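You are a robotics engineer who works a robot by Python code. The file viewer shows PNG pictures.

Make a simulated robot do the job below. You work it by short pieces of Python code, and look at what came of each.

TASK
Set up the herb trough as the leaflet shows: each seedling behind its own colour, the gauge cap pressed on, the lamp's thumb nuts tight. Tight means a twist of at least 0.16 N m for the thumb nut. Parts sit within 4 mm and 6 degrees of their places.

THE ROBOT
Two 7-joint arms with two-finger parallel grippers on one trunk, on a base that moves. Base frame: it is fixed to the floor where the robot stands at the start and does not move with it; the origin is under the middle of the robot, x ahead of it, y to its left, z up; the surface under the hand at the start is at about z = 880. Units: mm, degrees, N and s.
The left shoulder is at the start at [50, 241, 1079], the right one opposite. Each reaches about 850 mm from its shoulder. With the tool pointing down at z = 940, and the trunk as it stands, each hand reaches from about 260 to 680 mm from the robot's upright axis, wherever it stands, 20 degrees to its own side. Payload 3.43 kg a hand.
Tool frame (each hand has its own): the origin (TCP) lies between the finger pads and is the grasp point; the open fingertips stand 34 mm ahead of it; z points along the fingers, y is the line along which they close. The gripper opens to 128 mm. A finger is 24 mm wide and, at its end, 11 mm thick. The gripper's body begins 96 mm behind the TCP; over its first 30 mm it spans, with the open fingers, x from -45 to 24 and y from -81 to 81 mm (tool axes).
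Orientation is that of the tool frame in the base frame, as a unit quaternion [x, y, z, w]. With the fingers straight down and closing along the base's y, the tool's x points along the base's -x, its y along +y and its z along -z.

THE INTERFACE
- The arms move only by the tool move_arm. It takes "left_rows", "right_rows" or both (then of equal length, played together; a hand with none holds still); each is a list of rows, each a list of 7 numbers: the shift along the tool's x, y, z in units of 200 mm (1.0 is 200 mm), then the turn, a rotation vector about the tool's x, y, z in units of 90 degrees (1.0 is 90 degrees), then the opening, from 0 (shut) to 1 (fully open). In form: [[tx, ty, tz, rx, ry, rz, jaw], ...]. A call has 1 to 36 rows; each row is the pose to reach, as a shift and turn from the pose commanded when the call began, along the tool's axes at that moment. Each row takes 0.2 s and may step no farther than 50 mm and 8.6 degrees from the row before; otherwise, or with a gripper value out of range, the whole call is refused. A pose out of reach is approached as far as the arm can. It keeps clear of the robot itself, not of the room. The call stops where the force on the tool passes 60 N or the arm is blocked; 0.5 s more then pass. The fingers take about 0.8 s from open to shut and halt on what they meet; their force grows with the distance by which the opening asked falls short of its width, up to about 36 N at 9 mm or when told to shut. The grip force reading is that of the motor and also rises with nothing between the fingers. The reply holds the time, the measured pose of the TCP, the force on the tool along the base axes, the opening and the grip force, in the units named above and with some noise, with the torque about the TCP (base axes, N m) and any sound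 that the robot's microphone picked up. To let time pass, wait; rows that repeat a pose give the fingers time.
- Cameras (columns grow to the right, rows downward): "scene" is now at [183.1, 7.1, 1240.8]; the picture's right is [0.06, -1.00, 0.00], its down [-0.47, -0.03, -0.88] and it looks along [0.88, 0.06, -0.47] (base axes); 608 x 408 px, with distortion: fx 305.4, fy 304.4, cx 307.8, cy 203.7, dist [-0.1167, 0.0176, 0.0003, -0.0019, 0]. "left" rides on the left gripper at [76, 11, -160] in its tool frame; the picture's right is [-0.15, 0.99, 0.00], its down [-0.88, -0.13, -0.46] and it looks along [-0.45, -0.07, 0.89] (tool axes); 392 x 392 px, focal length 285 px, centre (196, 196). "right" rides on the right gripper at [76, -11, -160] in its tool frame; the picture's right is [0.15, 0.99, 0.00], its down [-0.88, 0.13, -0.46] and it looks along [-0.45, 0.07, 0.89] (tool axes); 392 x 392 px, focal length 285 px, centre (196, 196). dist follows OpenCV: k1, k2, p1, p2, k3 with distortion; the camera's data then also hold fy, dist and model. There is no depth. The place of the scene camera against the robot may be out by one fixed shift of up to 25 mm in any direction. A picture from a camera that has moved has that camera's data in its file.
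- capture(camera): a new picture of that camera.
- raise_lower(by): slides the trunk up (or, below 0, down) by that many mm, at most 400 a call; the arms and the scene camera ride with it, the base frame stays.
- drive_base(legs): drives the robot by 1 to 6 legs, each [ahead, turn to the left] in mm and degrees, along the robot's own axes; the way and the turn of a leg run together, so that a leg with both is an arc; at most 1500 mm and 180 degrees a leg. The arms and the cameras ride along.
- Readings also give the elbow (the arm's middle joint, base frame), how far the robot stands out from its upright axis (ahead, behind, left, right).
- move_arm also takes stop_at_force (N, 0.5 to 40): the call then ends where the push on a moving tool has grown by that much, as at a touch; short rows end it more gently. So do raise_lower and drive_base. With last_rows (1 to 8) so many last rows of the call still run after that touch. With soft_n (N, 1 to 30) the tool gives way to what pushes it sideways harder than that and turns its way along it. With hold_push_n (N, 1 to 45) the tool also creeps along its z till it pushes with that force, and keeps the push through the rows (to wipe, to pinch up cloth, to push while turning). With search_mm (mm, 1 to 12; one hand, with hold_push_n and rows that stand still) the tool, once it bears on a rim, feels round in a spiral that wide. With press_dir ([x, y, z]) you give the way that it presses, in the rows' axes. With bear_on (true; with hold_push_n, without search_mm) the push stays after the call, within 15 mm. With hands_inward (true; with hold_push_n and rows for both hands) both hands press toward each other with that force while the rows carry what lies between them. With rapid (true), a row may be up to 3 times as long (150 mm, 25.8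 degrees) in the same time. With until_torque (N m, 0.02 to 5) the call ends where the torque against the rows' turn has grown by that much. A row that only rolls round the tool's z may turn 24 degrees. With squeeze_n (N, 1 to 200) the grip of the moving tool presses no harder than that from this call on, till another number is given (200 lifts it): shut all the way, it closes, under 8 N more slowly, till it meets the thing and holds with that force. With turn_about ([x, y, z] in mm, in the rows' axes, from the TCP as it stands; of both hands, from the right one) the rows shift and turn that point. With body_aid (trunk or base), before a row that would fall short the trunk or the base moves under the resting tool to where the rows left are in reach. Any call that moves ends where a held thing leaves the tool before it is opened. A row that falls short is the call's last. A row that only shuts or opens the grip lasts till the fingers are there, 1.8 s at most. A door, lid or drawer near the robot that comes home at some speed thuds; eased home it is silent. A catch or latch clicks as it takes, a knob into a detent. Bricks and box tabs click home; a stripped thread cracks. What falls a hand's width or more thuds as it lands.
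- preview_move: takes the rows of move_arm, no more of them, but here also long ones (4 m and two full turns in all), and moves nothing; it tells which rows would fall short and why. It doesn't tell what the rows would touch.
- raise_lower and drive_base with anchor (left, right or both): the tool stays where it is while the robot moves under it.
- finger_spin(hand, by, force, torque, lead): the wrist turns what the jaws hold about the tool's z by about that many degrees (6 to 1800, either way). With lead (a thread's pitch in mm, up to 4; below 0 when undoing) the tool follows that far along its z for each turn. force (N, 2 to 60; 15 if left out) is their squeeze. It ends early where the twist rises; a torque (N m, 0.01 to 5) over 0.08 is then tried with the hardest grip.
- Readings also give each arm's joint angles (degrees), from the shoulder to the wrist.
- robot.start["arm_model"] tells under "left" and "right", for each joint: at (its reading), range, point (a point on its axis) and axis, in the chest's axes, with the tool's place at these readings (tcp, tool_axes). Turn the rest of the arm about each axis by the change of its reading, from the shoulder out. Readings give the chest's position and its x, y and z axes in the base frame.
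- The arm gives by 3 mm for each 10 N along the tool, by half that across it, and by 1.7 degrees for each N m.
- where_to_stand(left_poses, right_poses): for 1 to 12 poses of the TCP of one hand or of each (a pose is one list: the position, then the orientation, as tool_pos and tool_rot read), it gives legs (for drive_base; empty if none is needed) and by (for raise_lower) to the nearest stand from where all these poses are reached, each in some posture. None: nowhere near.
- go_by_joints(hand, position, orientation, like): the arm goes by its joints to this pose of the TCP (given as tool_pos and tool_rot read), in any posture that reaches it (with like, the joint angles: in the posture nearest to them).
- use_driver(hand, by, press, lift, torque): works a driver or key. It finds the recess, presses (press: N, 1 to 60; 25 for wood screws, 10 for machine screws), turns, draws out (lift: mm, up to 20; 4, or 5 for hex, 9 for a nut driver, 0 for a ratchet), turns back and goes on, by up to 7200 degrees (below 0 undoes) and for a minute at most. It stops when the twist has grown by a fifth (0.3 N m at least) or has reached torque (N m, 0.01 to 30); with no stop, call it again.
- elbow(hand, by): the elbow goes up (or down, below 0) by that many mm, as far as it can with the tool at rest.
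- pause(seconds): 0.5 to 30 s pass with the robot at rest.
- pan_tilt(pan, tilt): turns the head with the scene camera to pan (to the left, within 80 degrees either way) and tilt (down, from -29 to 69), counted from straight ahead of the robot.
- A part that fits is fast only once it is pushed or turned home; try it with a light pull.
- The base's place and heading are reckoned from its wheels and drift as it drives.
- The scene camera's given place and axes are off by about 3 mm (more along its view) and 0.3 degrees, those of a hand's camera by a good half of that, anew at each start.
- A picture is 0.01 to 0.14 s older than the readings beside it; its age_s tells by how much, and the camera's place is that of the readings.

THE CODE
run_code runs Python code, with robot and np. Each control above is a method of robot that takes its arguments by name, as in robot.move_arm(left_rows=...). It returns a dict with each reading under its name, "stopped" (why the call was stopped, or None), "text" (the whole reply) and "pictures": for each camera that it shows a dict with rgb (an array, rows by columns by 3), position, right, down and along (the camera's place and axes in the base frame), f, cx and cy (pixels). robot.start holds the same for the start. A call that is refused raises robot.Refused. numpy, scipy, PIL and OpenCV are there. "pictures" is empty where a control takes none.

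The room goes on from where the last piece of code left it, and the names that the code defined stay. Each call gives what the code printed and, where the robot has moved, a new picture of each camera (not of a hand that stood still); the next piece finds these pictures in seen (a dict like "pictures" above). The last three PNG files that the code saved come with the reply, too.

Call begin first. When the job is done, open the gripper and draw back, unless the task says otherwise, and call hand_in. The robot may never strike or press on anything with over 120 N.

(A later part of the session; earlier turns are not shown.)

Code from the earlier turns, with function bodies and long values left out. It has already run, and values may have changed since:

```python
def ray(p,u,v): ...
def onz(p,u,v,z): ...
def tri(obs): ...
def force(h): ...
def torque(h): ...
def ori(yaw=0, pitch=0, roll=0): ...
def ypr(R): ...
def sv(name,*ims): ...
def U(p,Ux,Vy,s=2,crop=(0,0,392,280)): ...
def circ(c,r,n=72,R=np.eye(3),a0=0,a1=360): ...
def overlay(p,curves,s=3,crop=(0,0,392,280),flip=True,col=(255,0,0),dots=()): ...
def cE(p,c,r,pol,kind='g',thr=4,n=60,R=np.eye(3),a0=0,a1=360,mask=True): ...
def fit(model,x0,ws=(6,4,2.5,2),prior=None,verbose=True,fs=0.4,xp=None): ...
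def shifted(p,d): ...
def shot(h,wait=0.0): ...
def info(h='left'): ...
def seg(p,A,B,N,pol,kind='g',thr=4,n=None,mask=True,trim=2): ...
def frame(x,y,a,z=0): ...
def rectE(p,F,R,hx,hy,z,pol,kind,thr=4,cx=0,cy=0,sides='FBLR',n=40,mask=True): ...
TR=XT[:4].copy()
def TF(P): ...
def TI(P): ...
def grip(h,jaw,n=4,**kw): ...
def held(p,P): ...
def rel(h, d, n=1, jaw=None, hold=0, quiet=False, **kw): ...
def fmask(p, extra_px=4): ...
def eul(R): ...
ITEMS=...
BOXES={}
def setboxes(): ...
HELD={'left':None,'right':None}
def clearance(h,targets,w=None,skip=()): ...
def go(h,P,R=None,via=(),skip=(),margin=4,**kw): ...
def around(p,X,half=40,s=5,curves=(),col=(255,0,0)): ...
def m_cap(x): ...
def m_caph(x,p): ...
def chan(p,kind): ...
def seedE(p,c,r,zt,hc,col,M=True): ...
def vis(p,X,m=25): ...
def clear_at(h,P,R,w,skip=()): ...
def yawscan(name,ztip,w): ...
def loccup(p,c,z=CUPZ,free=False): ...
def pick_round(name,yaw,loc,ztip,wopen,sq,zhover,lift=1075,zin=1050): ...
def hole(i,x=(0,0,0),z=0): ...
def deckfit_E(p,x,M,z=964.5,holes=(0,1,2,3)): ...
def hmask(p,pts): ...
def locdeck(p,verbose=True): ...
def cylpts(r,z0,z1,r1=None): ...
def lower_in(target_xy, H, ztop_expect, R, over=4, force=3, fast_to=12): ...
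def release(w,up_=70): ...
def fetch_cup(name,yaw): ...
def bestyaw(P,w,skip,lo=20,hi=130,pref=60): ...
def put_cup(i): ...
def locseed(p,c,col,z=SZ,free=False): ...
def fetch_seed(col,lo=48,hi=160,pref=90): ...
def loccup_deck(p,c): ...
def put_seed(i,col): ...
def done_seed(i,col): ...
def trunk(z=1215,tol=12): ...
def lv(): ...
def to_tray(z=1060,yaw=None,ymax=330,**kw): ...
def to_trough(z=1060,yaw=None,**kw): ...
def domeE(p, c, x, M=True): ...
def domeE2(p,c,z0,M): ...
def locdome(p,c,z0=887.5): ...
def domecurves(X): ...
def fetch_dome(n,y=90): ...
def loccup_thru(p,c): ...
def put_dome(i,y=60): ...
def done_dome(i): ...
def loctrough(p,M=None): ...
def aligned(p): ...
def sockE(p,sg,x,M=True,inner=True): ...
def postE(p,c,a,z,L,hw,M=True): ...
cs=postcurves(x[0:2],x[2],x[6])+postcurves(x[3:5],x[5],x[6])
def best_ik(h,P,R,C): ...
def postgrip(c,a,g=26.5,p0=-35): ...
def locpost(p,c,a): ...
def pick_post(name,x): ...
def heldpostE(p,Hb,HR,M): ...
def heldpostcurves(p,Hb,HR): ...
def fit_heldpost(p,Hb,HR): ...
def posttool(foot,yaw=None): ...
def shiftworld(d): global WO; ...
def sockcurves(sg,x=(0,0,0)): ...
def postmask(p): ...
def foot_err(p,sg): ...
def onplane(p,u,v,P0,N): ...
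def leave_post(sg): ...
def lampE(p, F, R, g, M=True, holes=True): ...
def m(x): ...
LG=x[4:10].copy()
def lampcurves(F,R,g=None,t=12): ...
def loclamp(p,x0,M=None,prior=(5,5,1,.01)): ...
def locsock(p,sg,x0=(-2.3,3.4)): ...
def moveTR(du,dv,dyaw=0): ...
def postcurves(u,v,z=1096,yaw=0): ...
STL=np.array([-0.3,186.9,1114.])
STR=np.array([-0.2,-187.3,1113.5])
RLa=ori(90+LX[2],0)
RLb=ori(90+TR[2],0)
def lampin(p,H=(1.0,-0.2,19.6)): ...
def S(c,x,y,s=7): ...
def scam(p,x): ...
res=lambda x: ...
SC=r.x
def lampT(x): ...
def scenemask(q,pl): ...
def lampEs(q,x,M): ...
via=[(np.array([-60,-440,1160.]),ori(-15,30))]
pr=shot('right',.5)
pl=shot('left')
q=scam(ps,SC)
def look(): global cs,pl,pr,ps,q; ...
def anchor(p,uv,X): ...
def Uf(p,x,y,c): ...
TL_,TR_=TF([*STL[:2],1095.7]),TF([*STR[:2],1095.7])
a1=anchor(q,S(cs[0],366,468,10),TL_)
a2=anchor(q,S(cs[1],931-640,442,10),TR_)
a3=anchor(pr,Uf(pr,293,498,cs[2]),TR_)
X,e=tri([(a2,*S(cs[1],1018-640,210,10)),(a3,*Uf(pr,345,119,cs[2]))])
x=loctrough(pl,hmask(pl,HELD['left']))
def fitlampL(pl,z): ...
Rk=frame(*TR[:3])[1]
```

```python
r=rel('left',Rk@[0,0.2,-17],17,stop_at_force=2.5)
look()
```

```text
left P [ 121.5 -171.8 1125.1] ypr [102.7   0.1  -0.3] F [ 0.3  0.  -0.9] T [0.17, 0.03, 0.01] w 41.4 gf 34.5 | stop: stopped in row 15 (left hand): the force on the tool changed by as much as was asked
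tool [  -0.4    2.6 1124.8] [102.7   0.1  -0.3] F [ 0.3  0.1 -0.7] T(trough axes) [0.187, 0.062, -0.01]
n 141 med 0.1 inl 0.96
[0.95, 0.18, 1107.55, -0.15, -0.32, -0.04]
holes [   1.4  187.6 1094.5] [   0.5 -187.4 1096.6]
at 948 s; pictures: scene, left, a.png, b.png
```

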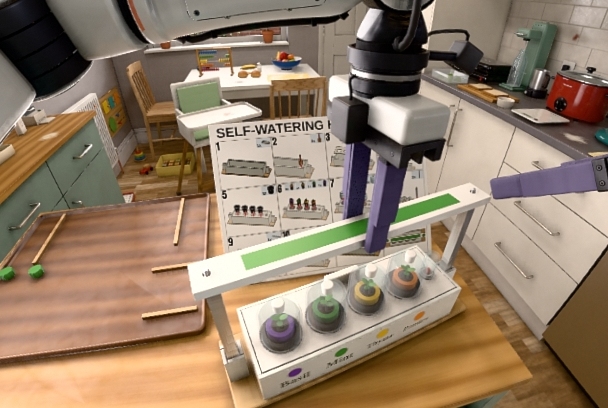

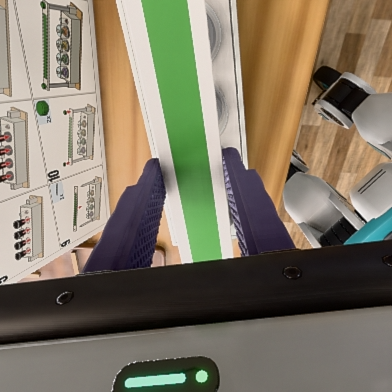

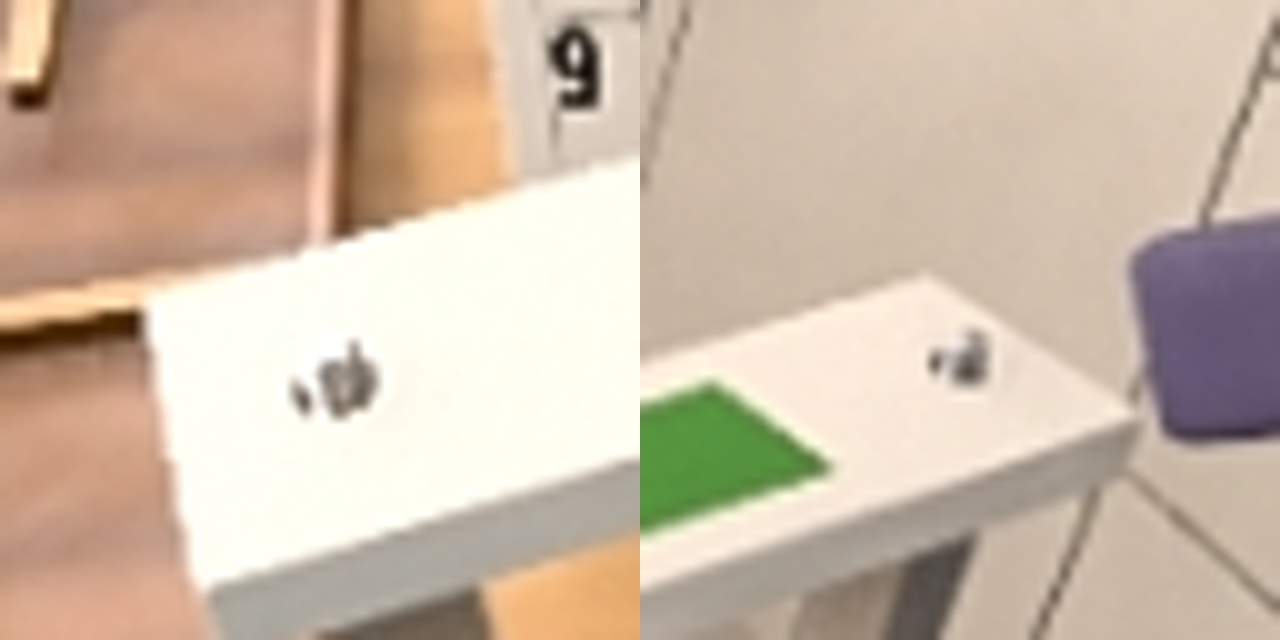

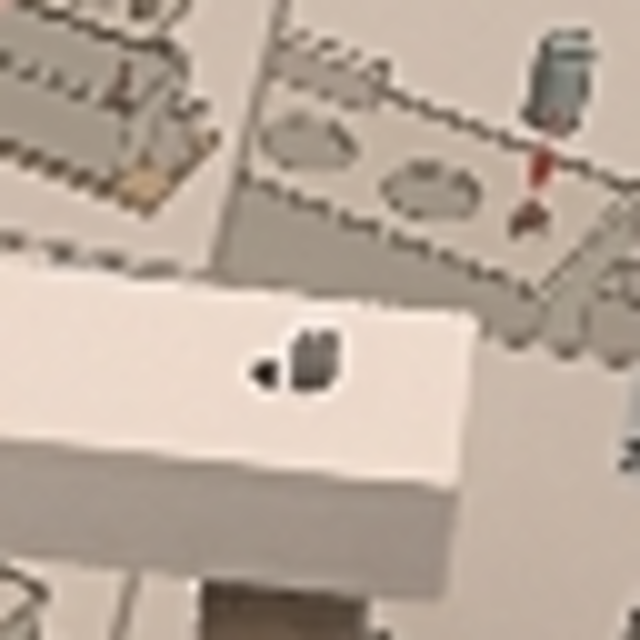

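```python
r=rel('left',Rk@[-0.3,-0.7,-0.8],2,hold=2)
grip('left',60/128,4,squeeze_n=200); HELD['left']=None
rel('left',[0,0,15],3); rel('left',[0,0,55],3)
BOXES['lamp']=(TF([0,0,1102]),Rk,np.array([21.,205,6]))
pl=shot('left',.5); pr=shot('right'); ps=shot('scene'); q=scam(ps,SC)
chan(q,'gr');chan(q,'g');M=scenemask(q,pl)
x=fit(lambda x:lampEs(q,x,M)[:4],[0,0,1107.5,0,0,0],ws=(3,2,1.5),prior=[5,5,5,2,2,.3]); print(x.round(2).tolist())
sv('a.png',around(q,TF([0,187,1105]),32,10),around(q,TF([0,-187,1105]),32,10)); sv('b.png',around(pr,TF([0,-187,1105]),32,10))
```

```text
left P [ 120.5 -173.5 1126.3] ypr [102.7   0.3  -0.2] F [0.6 0.2 2.9] T [0.28, 0.03, -0.01] w 41.4 gf 35.4 | stop: None
left P [ 120.4 -173.1 1126.3] ypr [102.7   0.2  -0.2] F [-0.  -0.5  0.6] T [-0.01, -0.0, -0.01] w 60.4 gf 0.2 | stop: None
left P [ 121.4 -172.1 1139.6] ypr [102.7  -0.2  -0.1] F [ 0.8 -0.8 -0.1] T [0.01, -0.01, 0.02] w 60.4 gf 0.2 | stop: None
left P [ 120.7 -172.4 1195.2] ypr [102.7  -0.2  -0. ] F [0.2 0.1 0.6] T [-0.02, 0.02, -0.01] w 60.4 gf 0.0 | stop: None
n 132 med 0.06 inl 1.0
[-0.25, -0.49, 1107.89, 0.06, -0.0, 0.02]
at 953 s; pictures: scene, left, a.png, b.png
```

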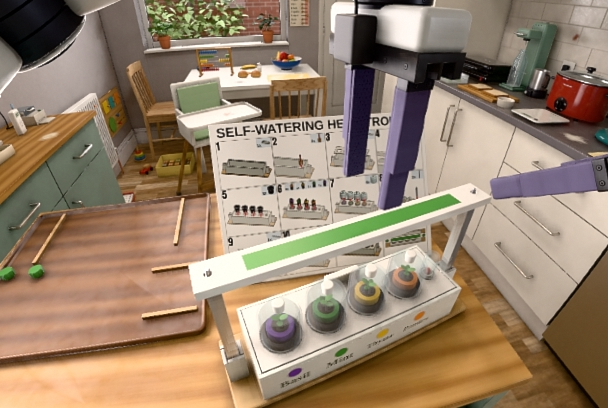

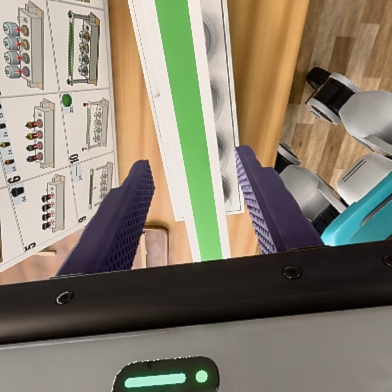

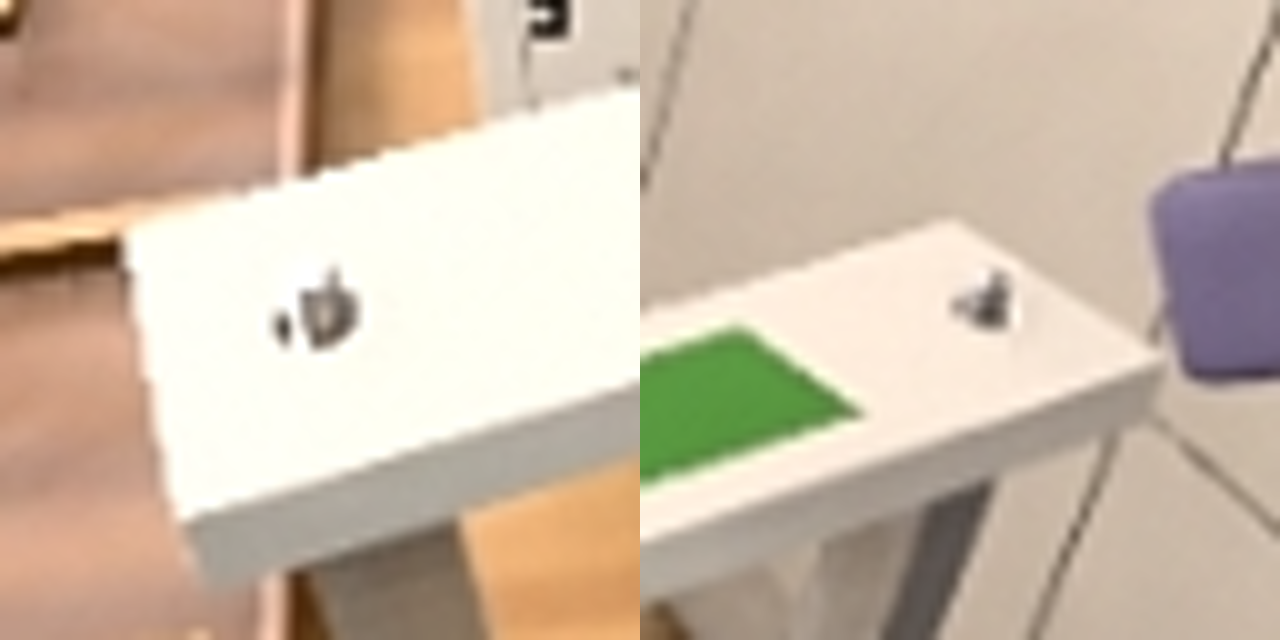

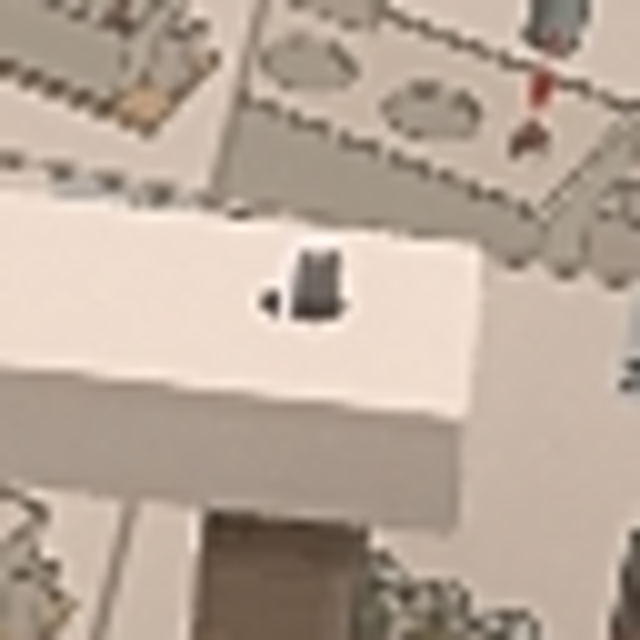

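```python
go('right',[-87,-494,1150],ori(-40,0),via=via,step=25)
go('left',[200,20,1195],RLa,step=30); info()
go('left',[215,90,1075],RLa,step=30); info()
to_tray(1060,92); info()
go('left',[340,430,1000],ori(92,0),jaw=44/128,hold=1); info()
p=shot('left',.5)
sv('a.png',overlay(p,[circ([*ITEMS[n][:2],902],13) for n in('nut1','nut2')],3))
```

```text
right P [ -86.3 -494.2 1150.9] ypr [-40.2  -0.3   0.1] F [0.1 0.4 0.9] T [-0.01, -0.0, 0.01] w 128.0 gf 0.1 | stop: None
left P [ 200.8   20.4 1195.1] ypr [92.  -0.3 -0.1] F [-0.1  0.1  0.4] T [0.02, 0.01, 0.02] w 60.4 gf 0.1 | stop: None
  q [126.6, 52.8, -97.8, 97.6, -64.9, 107.8, -9.2] elbow [ 128.3  294.  1332.9]
left P [ 215.4   91.9 1074.8] ypr [92.   0.3 -0.2] F [ 0.7 -0.  -0.3] T [0.01, 0.0, -0.03] w 60.4 gf 0.0 | stop: None
  q [119.3, 70.3, -105.4, 111.7, -76.7, 98.2, -15.5] elbow [ 107.5  364.3 1265.3]
  q [90.7, 91.4, -73.3, 106.7, -84.8, 106.6, -40.4] elbow [  36.7  438.8 1209.2]
left P [339.7 429.8 999.8] ypr [92.   0.4 -0.2] F [ 0.1 -0.8 -0.6] T [-0.0, 0.01, -0.01] w 44.5 gf 0.0 | stop: None
  q [81.5, 90.7, -74.9, 64.8, -93.1, 95.8, -82.6] elbow [  38.9  435.8 1205.7]
at 965 s; pictures: scene, right, left, a.png
```

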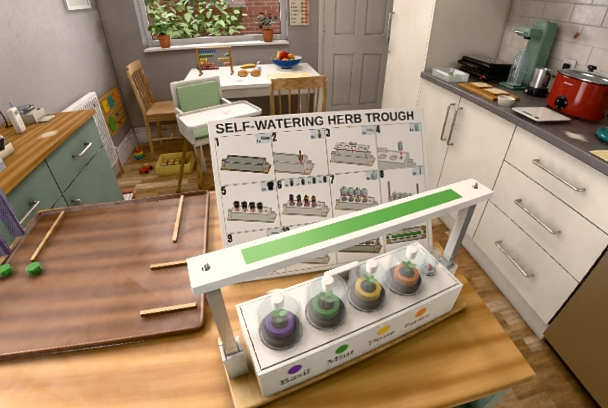

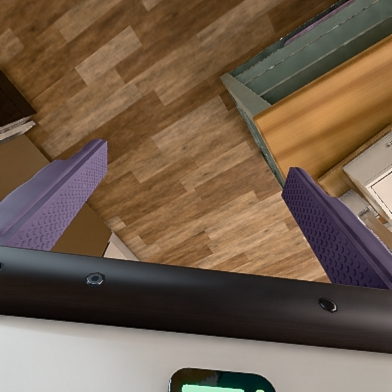

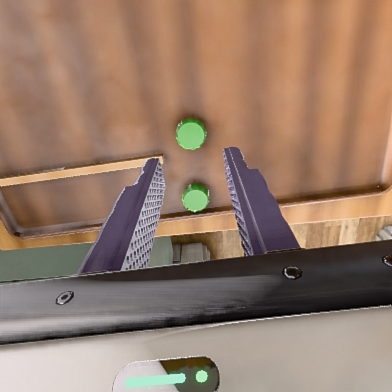

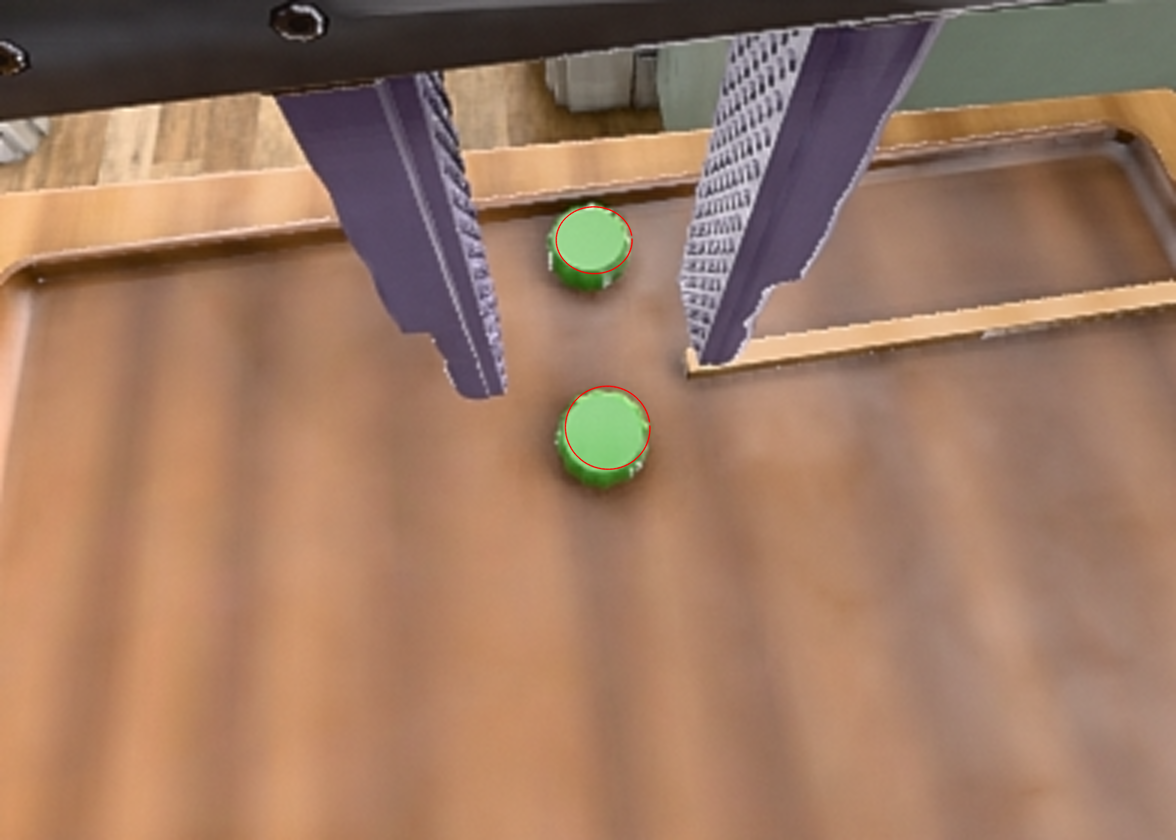

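```python
NV=[p]
go('left',[340,500,975],ori(92,0),hold=1,quiet=True); NV.append(shot('left',.5))
go('left',[340,375,975],ori(92,0),hold=1,quiet=True); NV.append(shot('left',.5))
go('left',[300,400,985],ori(50,25),jaw=1.0,quiet=True)
go('left',[310,425,975],ori(20,45),hold=1); NV.append(shot('left',.5)); info()
ims=[];CR=[]
for p in NV: ims.append(around(p,[342,425,897],25,8)); CR.append(around.crop)
sv('a.png',*ims)
```

```text
left P [308.7 424.2 974.9] ypr [20.2 45.1 -0.2] F [-0.3 -0.2 -0.6] T [-0.03, -0.0, -0.01] w 127.8 gf 0.0 | stop: None
  q [69.6, 120.6, -91.0, 118.3, -137.3, 46.5, -103.7] elbow [-104.2  487.1 1249.6]
at 972 s; pictures: scene, left, a.png
```

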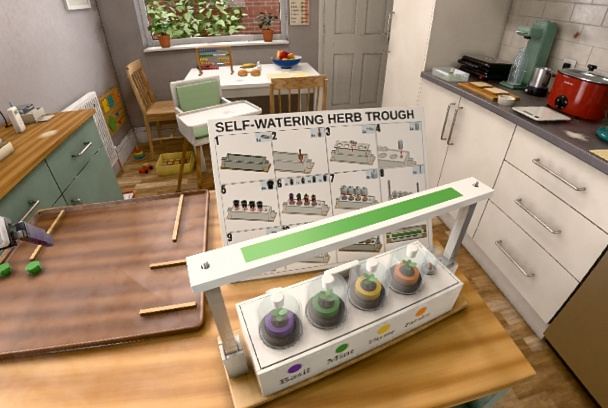

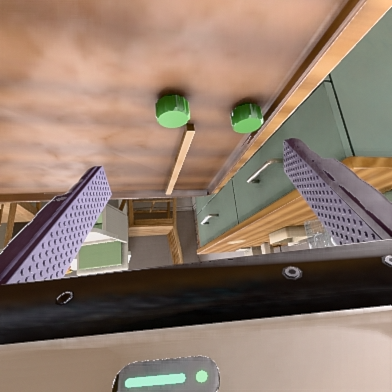

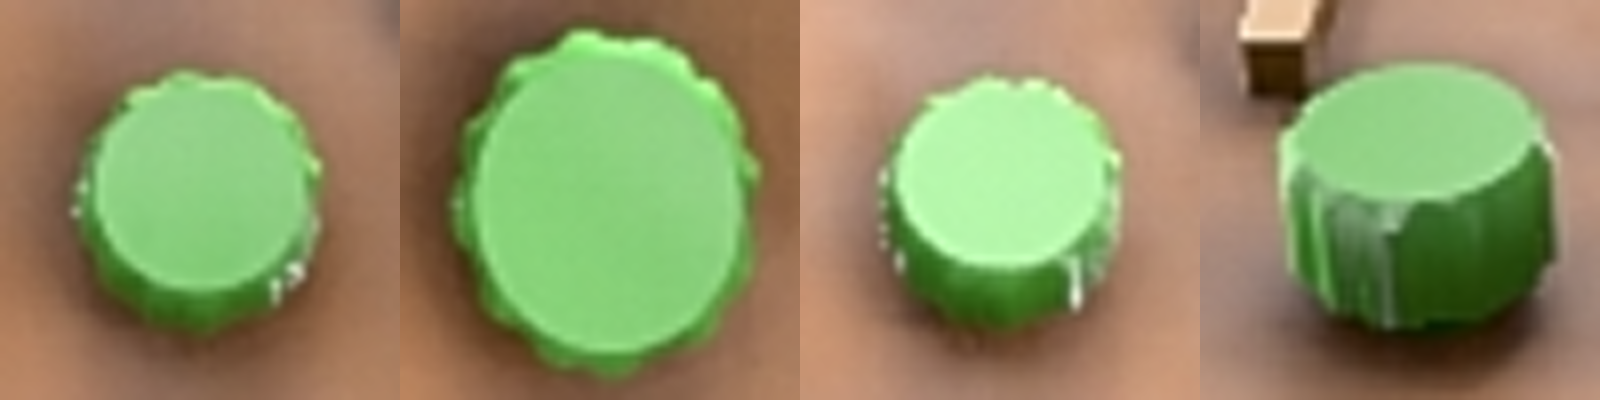

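```python
cen=[(201,186),(608,204),(1000,176),(1418,132)]
X,e=tri([U(p,*c,8,cr) for p,c,cr in zip(NV,cen,CR)]); print(X,e)
def nutE(p,c,r,M=True,n=40): return [cE(p,np.array(c,float),r,-1,'g',5,n,mask=M)]
x=fit(lambda x: sum([nutE(p,x[:3],x[3]) for p in NV],[]),[*X,12],ws=(2,1.5)); print(x)
for p in NV:
    y=fit(lambda y: nutE(p,[y[0],y[1],x[2]],y[2]),[x[0],x[1],12],ws=(2,1.5),verbose=False); print(y.round(2),fit.inl,fit.n)
p=NV[3]; y=fit(lambda y: nutE(p,[y[0],y[1],x[2]],y[2]),[x[0],x[1],12],ws=(2,1.5),verbose=False)
sv('a.png',around(p,[342,425,897],25,14,[circ([y[0],y[1],x[2]],y[2]),circ([y[0],y[1],x[2]-2],14),circ([y[0],y[1],887.5],14)]),around(p,[342,425,897],25,14))
```

```text
[342.9 423.1 903.9] [0.7, 0.8, 0.3, 1.2]
n 149 med 0.53 inl 0.63
[343.4 424.2 903.2  12.5]
[342.9 424.6  12.7] 0.9 40
[343.  424.4  12.1] 0.9 30
[343.7 423.9  12.6] 0.8974358974358975 39
[344.7 422.8  12.4] 0.918918918918919 37
at 972 s; pictures: a.png
```

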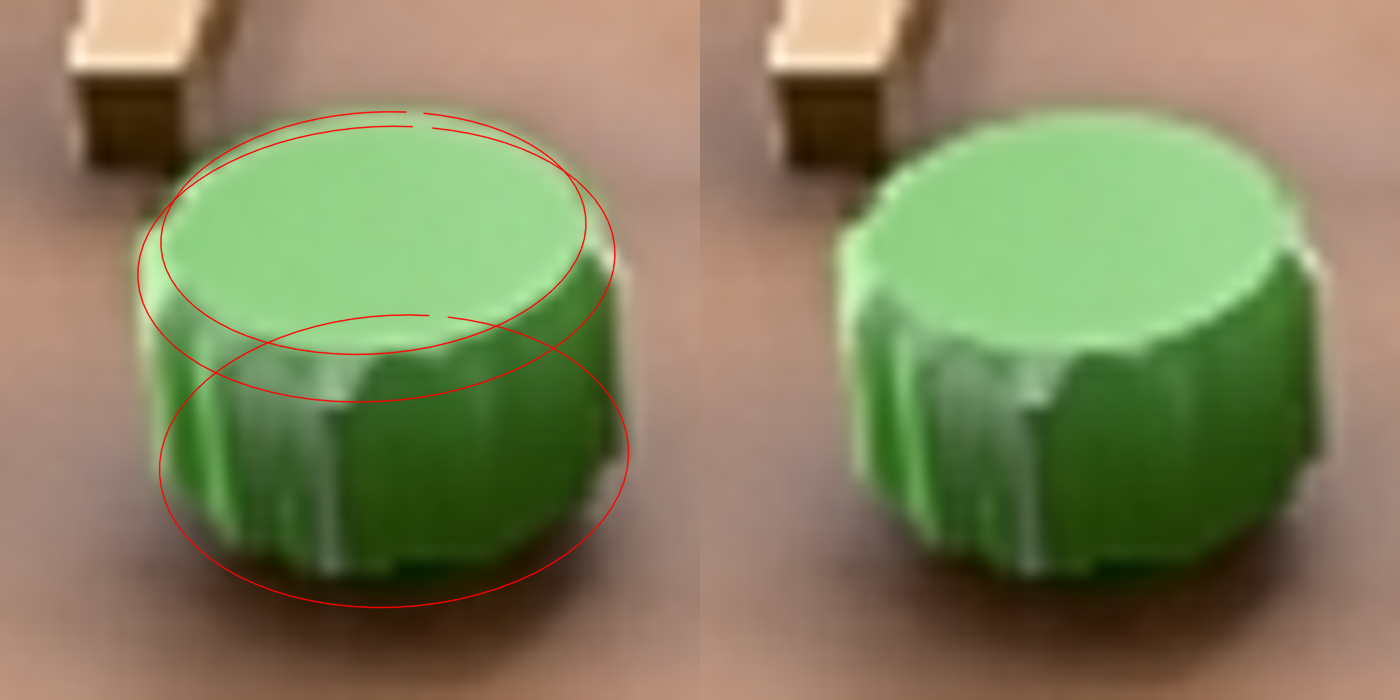

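```python
NZ=903.5
def locnut(p,c,z=NZ):
    M=fmask(p,1)
    y=fit(lambda y: nutE(p,[y[0],y[1],z],y[2],M,60),[c[0],c[1],12.3],ws=(4,2.5,1.5),verbose=False,prior=[5,5,.3],fs=.3); locnut.r=y[2]
    return np.array([y[0],y[1],z])
X=locnut(NV[0],[346,491]); print(X,fit.inl)
ITEMS['nut1']=[X[0],X[1],14.5,885,904]; ITEMS['nut2']=[343.2,424.3,14.5,885,904]
RN=ori(92,0)
go('left',[330,420,990],ori(50,15),jaw=42/128,quiet=True)
go('left',[343.2,424.3,990],RN,quiet=True)
go('left',[343.2,424.3,945],RN,step=20,hold=1,margin=1); info()
p=shot('left',.5); X=locnut(p,[343.2,424.3]); d=p['tool'][1].T@(X-p['tool'][0]); print(X,d,fit.inl,locnut.r,p['w'])
r=rel('left',p['tool'][1]@[d[0],d[1],d[2]-21.3],5,stop_at_force=4)
p=shot('left',.5); X=locnut(p,X); d=p['tool'][1].T@(X-p['tool'][0]); print(X,d,fit.inl,locnut.r,p['w'])
sv('a.png',around(p,X,45,8,[circ(X,locnut.r),[held(p,[0,0,d[2]])]]))
```

```text
[345.9 491.6 903.5] 0.8833333333333333
   near {'nut2': 9.5}
left P [342.9 422.4 945.8] ypr [91.8 -0.   0.1] F [ 0.  -0.4  0.2] T [-0.01, 0.02, 0.01] w 41.8 gf 0.1 | stop: None
  q [64.5, 90.0, -68.5, 64.8, -88.4, 86.5, -82.0] elbow [  45.2  432.1 1195.8]
[342.7 423.9 903.5] [-1.3 -0.1 42.2] 0.7796610169491526 12.230352668517833 41.8
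left P [343.7 423.5 924.2] ypr [91.8 -0.1  0. ] F [ 0.4 -0.2 -0.2] T [-0.04, 0.02, -0.02] w 41.8 gf 0.0 | stop: None
[343.3 422.9 903.5] [ 0.7  0.3 20.9] 0.8333333333333334 12.203155985382612 41.8
at 979 s; pictures: scene, left, a.png
```

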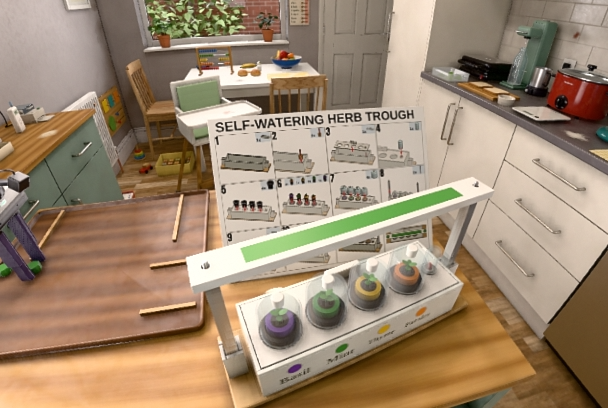

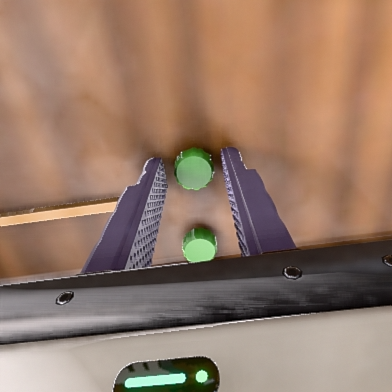

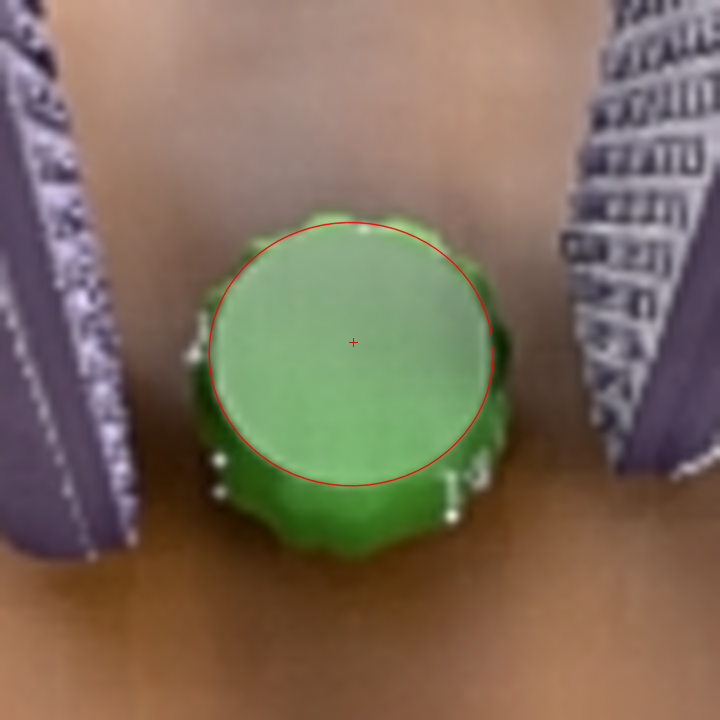

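```python
rel('left',p['tool'][1]@[d[0],d[1],0],1,hold=1,quiet=True)
p=shot('left',.5); X=locnut(p,X); d=p['tool'][1].T@(X-p['tool'][0]); print(X,d,fit.inl,locnut.r,p['w'])
grip('left',0.0,3,squeeze_n=12)
g=shot('left',.5); X=locnut(g,X); d=g['tool'][1].T@(X-g['tool'][0]); print(X,d,fit.inl,locnut.r,g['w'])
HN=d.copy()
ITEMS.pop('nut2'); HELD['left']=cylpts(14.5,HN[2],HN[2]+16)
rel('left',[0,0,15],2,quiet=True); rel('left',[0,0,85],3)
g2=shot('left',.5)
def nutin(p,z):
    P,R=p['tool']; M=fmask(p,1); Rn=R@np.diag([1,-1,-1.])
    y=fit(lambda y:[cE(p,held(p,[y[0],y[1],z]),y[2],-1,'g',5,60,R=Rn,mask=M)],[0,0,12.2],ws=(3,2,1.5),verbose=False,prior=[5,5,.3],fs=.3); return np.array([y[0],y[1],z])
HN=nutin(g2,HN[2]); print(HN,fit.inl)
sv('a.png',around(g,X,45,8,[circ(X,locnut.r),[held(g,[0,0,d[2]])]]),around(g2,held(g2,HN),45,8,[circ(held(g2,HN),12.2),[held(g2,[0,0,HN[2]])]]))
```

```text
[343.3 422.8 903.5] [ 0.8  0.3 21. ] 0.85 12.19526327318843 41.8
left P [342.1 424.8 925.6] ypr [91.9 -0.   0. ] F [0.  0.  0.8] T [-0.01, -0.02, 0.0] w 27.0 gf 10.4 | stop: None
[342.6 424.6 903.5] [ 0.2 -0.5 22.1] 0.8222222222222222 12.345138694326032 27.0
left P [ 343.   425.4 1025.9] ypr [91.8  0.1 -0. ] F [ 0.1 -0.3  0.4] T [0.0, 0.0, 0.0] w 27.0 gf 10.6 | stop: None
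[ 0.1 -0.5 22.1] 0.7073170731707317
at 985 s; pictures: scene, left, a.png
```

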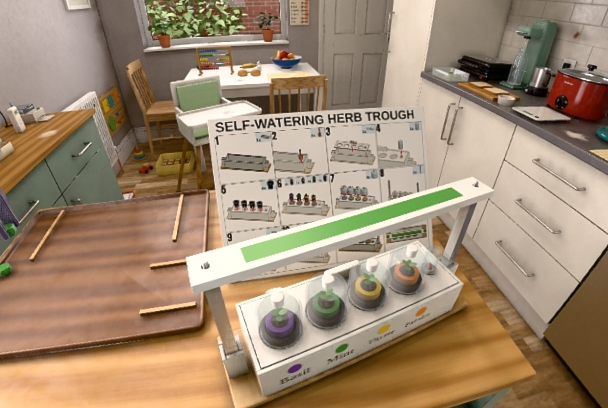

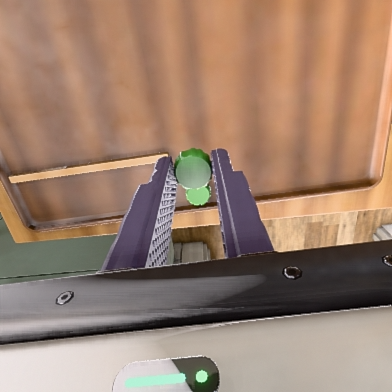

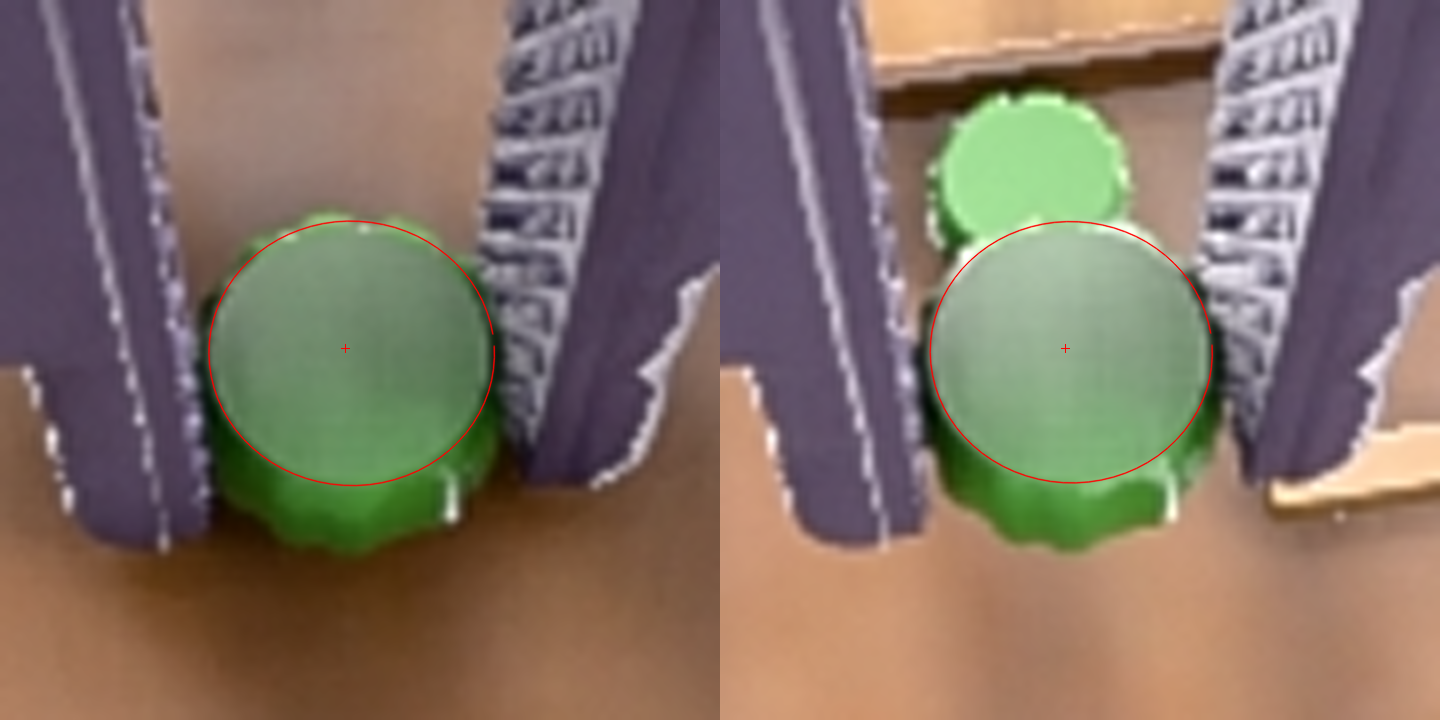

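```python
HN=np.array([0.3,-0.4,21.7]); NB=HN+[0,0,16]
trunk(1225,8)
for W_ in ([245,310],[245,240],[225,150]):
    lv(); go('left',[*W_,1060],RN,step=35,quiet=True)
lv(); go('left',[190,90,1085],RN,quiet=True); go('left',[175,80,1200],RN,quiet=True); info()
go('left',TF([*STL[:2],1202]),RLb,hold=1); info()
pl=shot('left',.5); ps=shot('scene'); q=scam(ps,SC)
F,R=lampT([-0.25,-0.4,1107.9,0.06,0,0]); cv=lampcurves(F,R)+postcurves(*STL[:2])[1:2]
sv('a.png',around(pl,TF([*STL[:2],1112]),50,8,cv),around(pl,TF([*STL[:2],1112]),50,8))
sv('b.png',around(q,TF([*STL[:2],1135]),60,6,cv+[circ(held(pl,NB),14),circ(held(pl,HN),12.2)]))
```

```text
q [120.0, 64.0, -84.8, 107.6, -65.6, 115.5, -6.6] elbow [ 118.5  341.  1297.1]
left P [  80.9   10.3 1201.6] ypr [102.7   0.2  -0.2] F [0.3 0.1 0.7] T [0.01, -0.01, 0.02] w 27.0 gf 11.1 | stop: None
  q [127.5, 51.8, -89.0, 117.5, -54.5, 105.6, 25.0] elbow [ 125.2  292.5 1348.9]
at 996 s; pictures: scene, right, left, a.png, b.png
```

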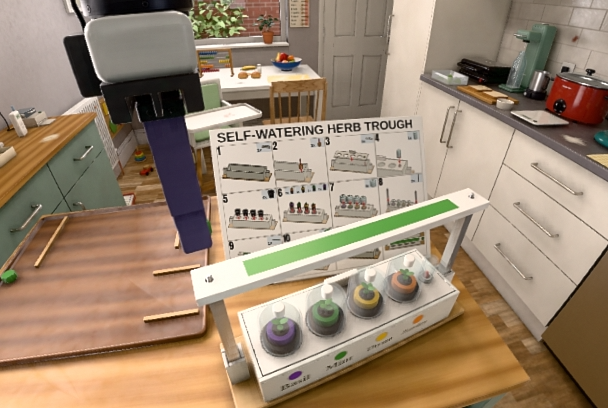

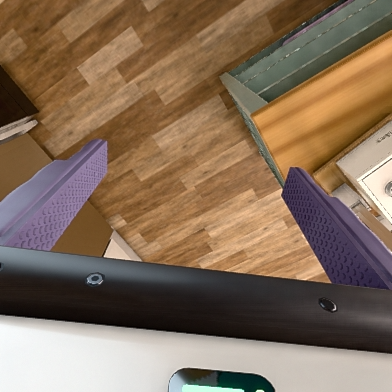

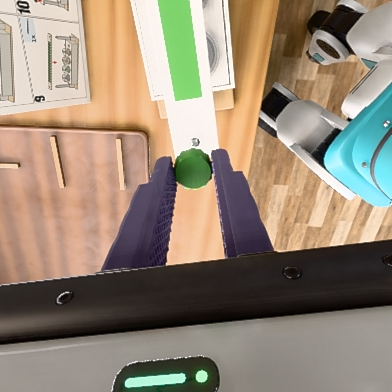

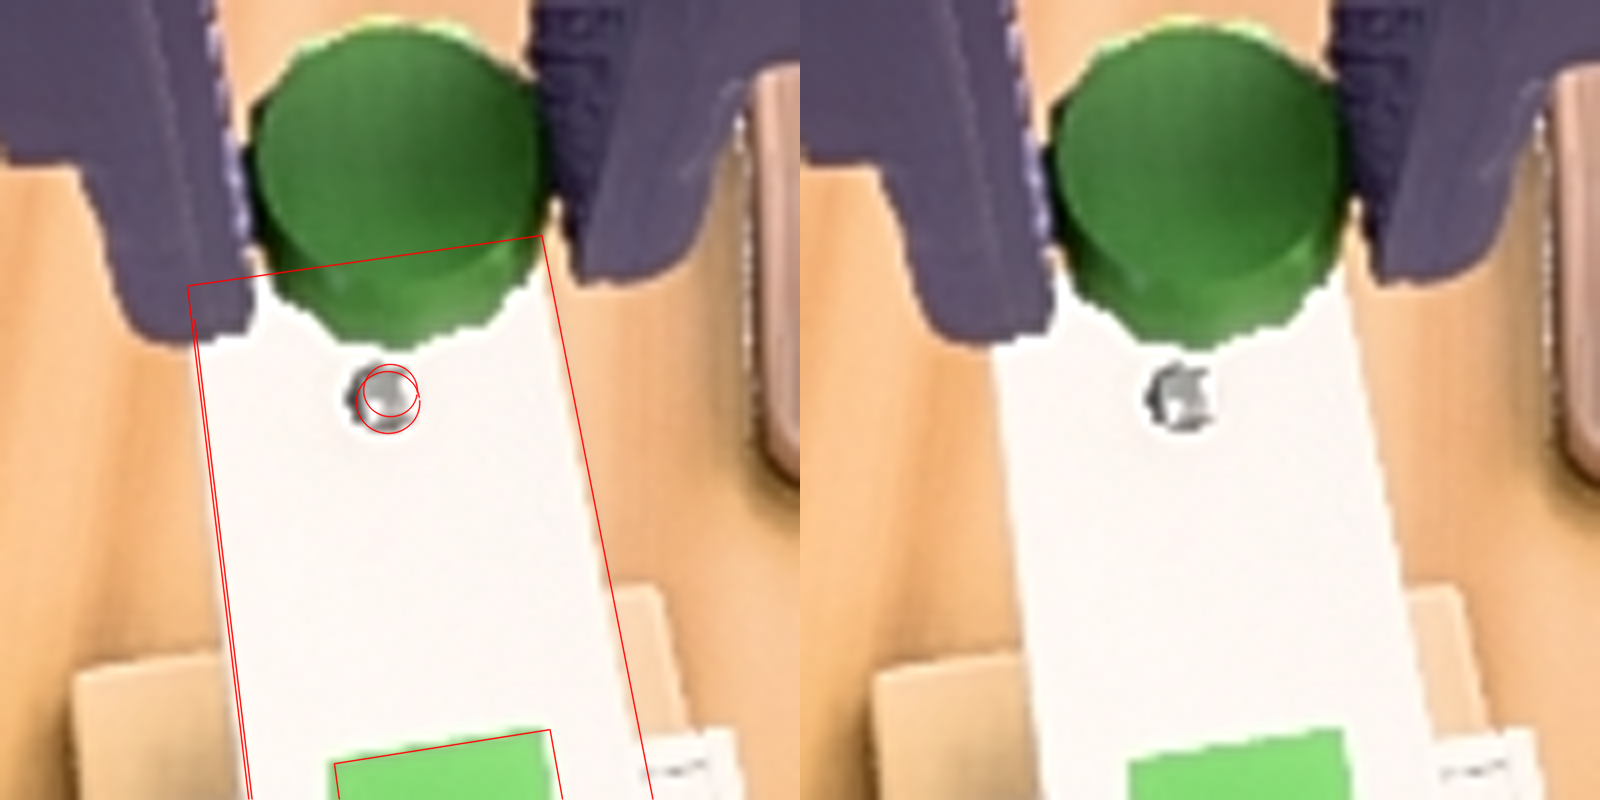

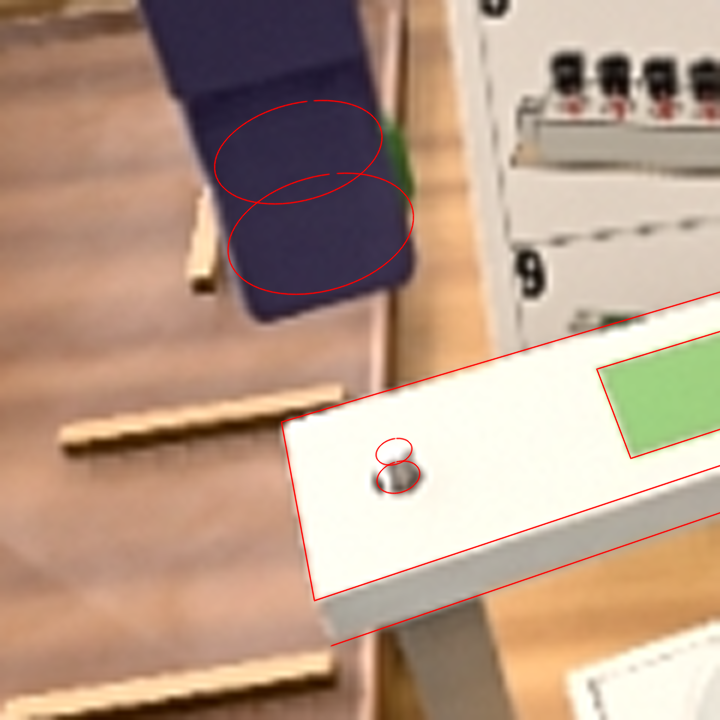

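```python
LZ=1107.9
def track(p,x0=(0,0,0,LZ),zprior=.5,verbose=False):
    M=hmask(p,HELD['left']) if HELD['left'] is not None else fmask(p,2); chan(p,'gr'); chan(p,'b')
    def mod(x):
        F,R=lampT([x[0],x[1],x[3],x[2],0,0]); o=[]
        for s in(1,-1):
            o.append(seg(p,F([s*LG[2],-149,0]),F([s*LG[2],149,0]),R@[s,0,0],-1,'gr',5,n=150,mask=M))
            o.append(seg(p,F([-LG[2],s*LG[3],0]),F([LG[2],s*LG[3],0]),R@[0,s,0],-1,'gr',5,n=20,mask=M))
        return o
    x=fit(mod,x0,ws=(5,3,1.5),prior=[5,5,1,zprior],verbose=verbose,fs=.3)
    return x
def studoff(p,s,dh=(0.2,-0.5)):
    x=track(p); F,R=lampT([x[0],x[1],x[3],x[2],0,0]); St=F([dh[0],s*187.8+dh[1],6]); nb=held(p,NB)
    d=Rk.T@(St-nb); print('lamp',x.round(2).tolist(),'n',fit.n,'med',round(fit.med,2),'stud - nut bottom (uvz)',d.round(2).tolist(),'ypr',ypr(p['tool'][1]))
    return d,x
d,x=studoff(pl,1)
r=rel('left',Rk@[d[0],d[1],d[2]+8],6,hold=1)
pl=shot('left',.5); d,x=studoff(pl,1); print(nutin(pl,HN[2]))
F,R=lampT([x[0],x[1],x[3],x[2],0,0])
sv('a.png',around(pl,TF([0,170,1112]),70,6,lampcurves(F,R)+[circ(held(pl,HN),12.2)]))
```

```text
lamp [-1.31, 0.06, -0.01, 1107.92] n 88 med 0.14 stud - nut bottom (uvz) [-1.12, -0.93, -50.15] ypr [102.6   0.2  -0.1]
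left P [  80.4    8.5 1159.6] ypr [102.7   0.1  -0.2] F [ 0.2 -0.3  0.7] T [0.01, -0.01, 0.03] w 27.0 gf 10.4 | stop: None
lamp [-0.39, 0.21, -0.02, 1108.01] n 85 med 0.1 stud - nut bottom (uvz) [0.43, 0.38, -7.96] ypr [102.6   0.2  -0.2]
[-0.3 -1.  21.7]
at 998 s; pictures: scene, left, a.png
```

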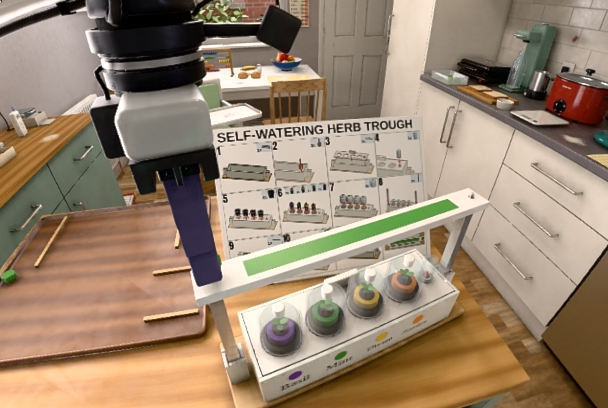

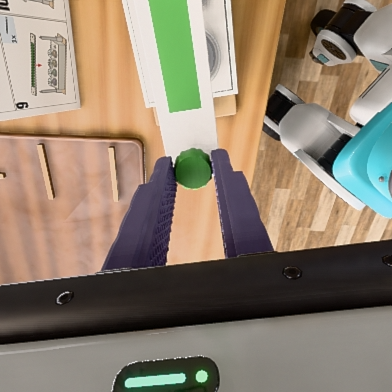

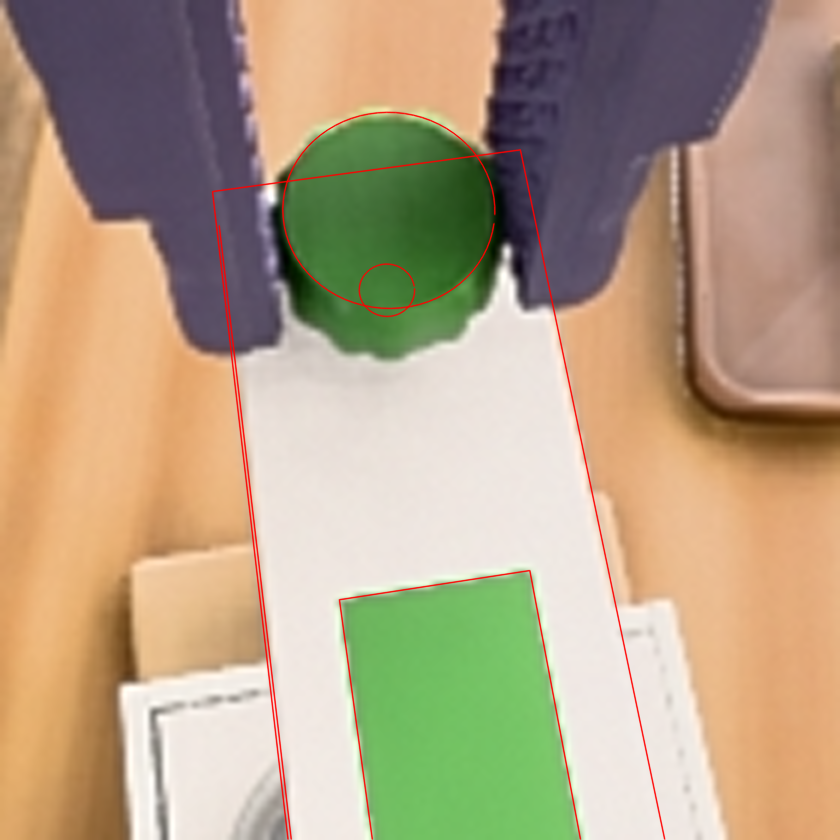

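```python
r=rel('left',Rk@[d[0],d[1],-4],2,hold=1)
pl=shot('left',.5); d,x=studoff(pl,1)
r=rel('left',Rk@[0,0,-11],14,stop_at_force=2.5)
pl=shot('left',.5); d,x=studoff(pl,1); print(force('left'),torque('left').round(3).tolist())
ps=shot('scene'); q=scam(ps,SC)
F,R=lampT([x[0],x[1],x[3],x[2],0,0])
sv('a.png',around(pl,TF([0,170,1112]),70,6,lampcurves(F,R)+[circ(held(pl,HN),12.2)]),around(q,TF([0,187,1115]),42,10))
```

```text
left P [  80.4    7.9 1156.4] ypr [102.6   0.2  -0.1] F [ 0.4 -0.2 -0.5] T [0.01, 0.01, -0.01] w 27.0 gf 10.4 | stop: None
lamp [-0.45, -0.32, 0.0, 1108.05] n 84 med 0.13 stud - nut bottom (uvz) [0.42, 0.57, -4.55] ypr [102.6   0.2  -0.1]
left P [  80.2    9.8 1149.9] ypr [102.7   0.2  -0.2] F [ 0.5 -0.7  0.8] T [0.01, -0.02, -0.01] w 27.0 gf 10.8 | stop: stopped in row 11 (left hand): the force on the tool changed by as much as was asked
lamp [-0.88, 0.58, 0.09, 1107.97] n 83 med 0.13 stud - nut bottom (uvz) [-0.53, -0.45, 1.79] ypr [102.7   0.2  -0.2]
[-0.5 -0.1 -0.2] [-0.019, -0.012, -0.01]
at 1002 s; pictures: scene, left, a.png
```

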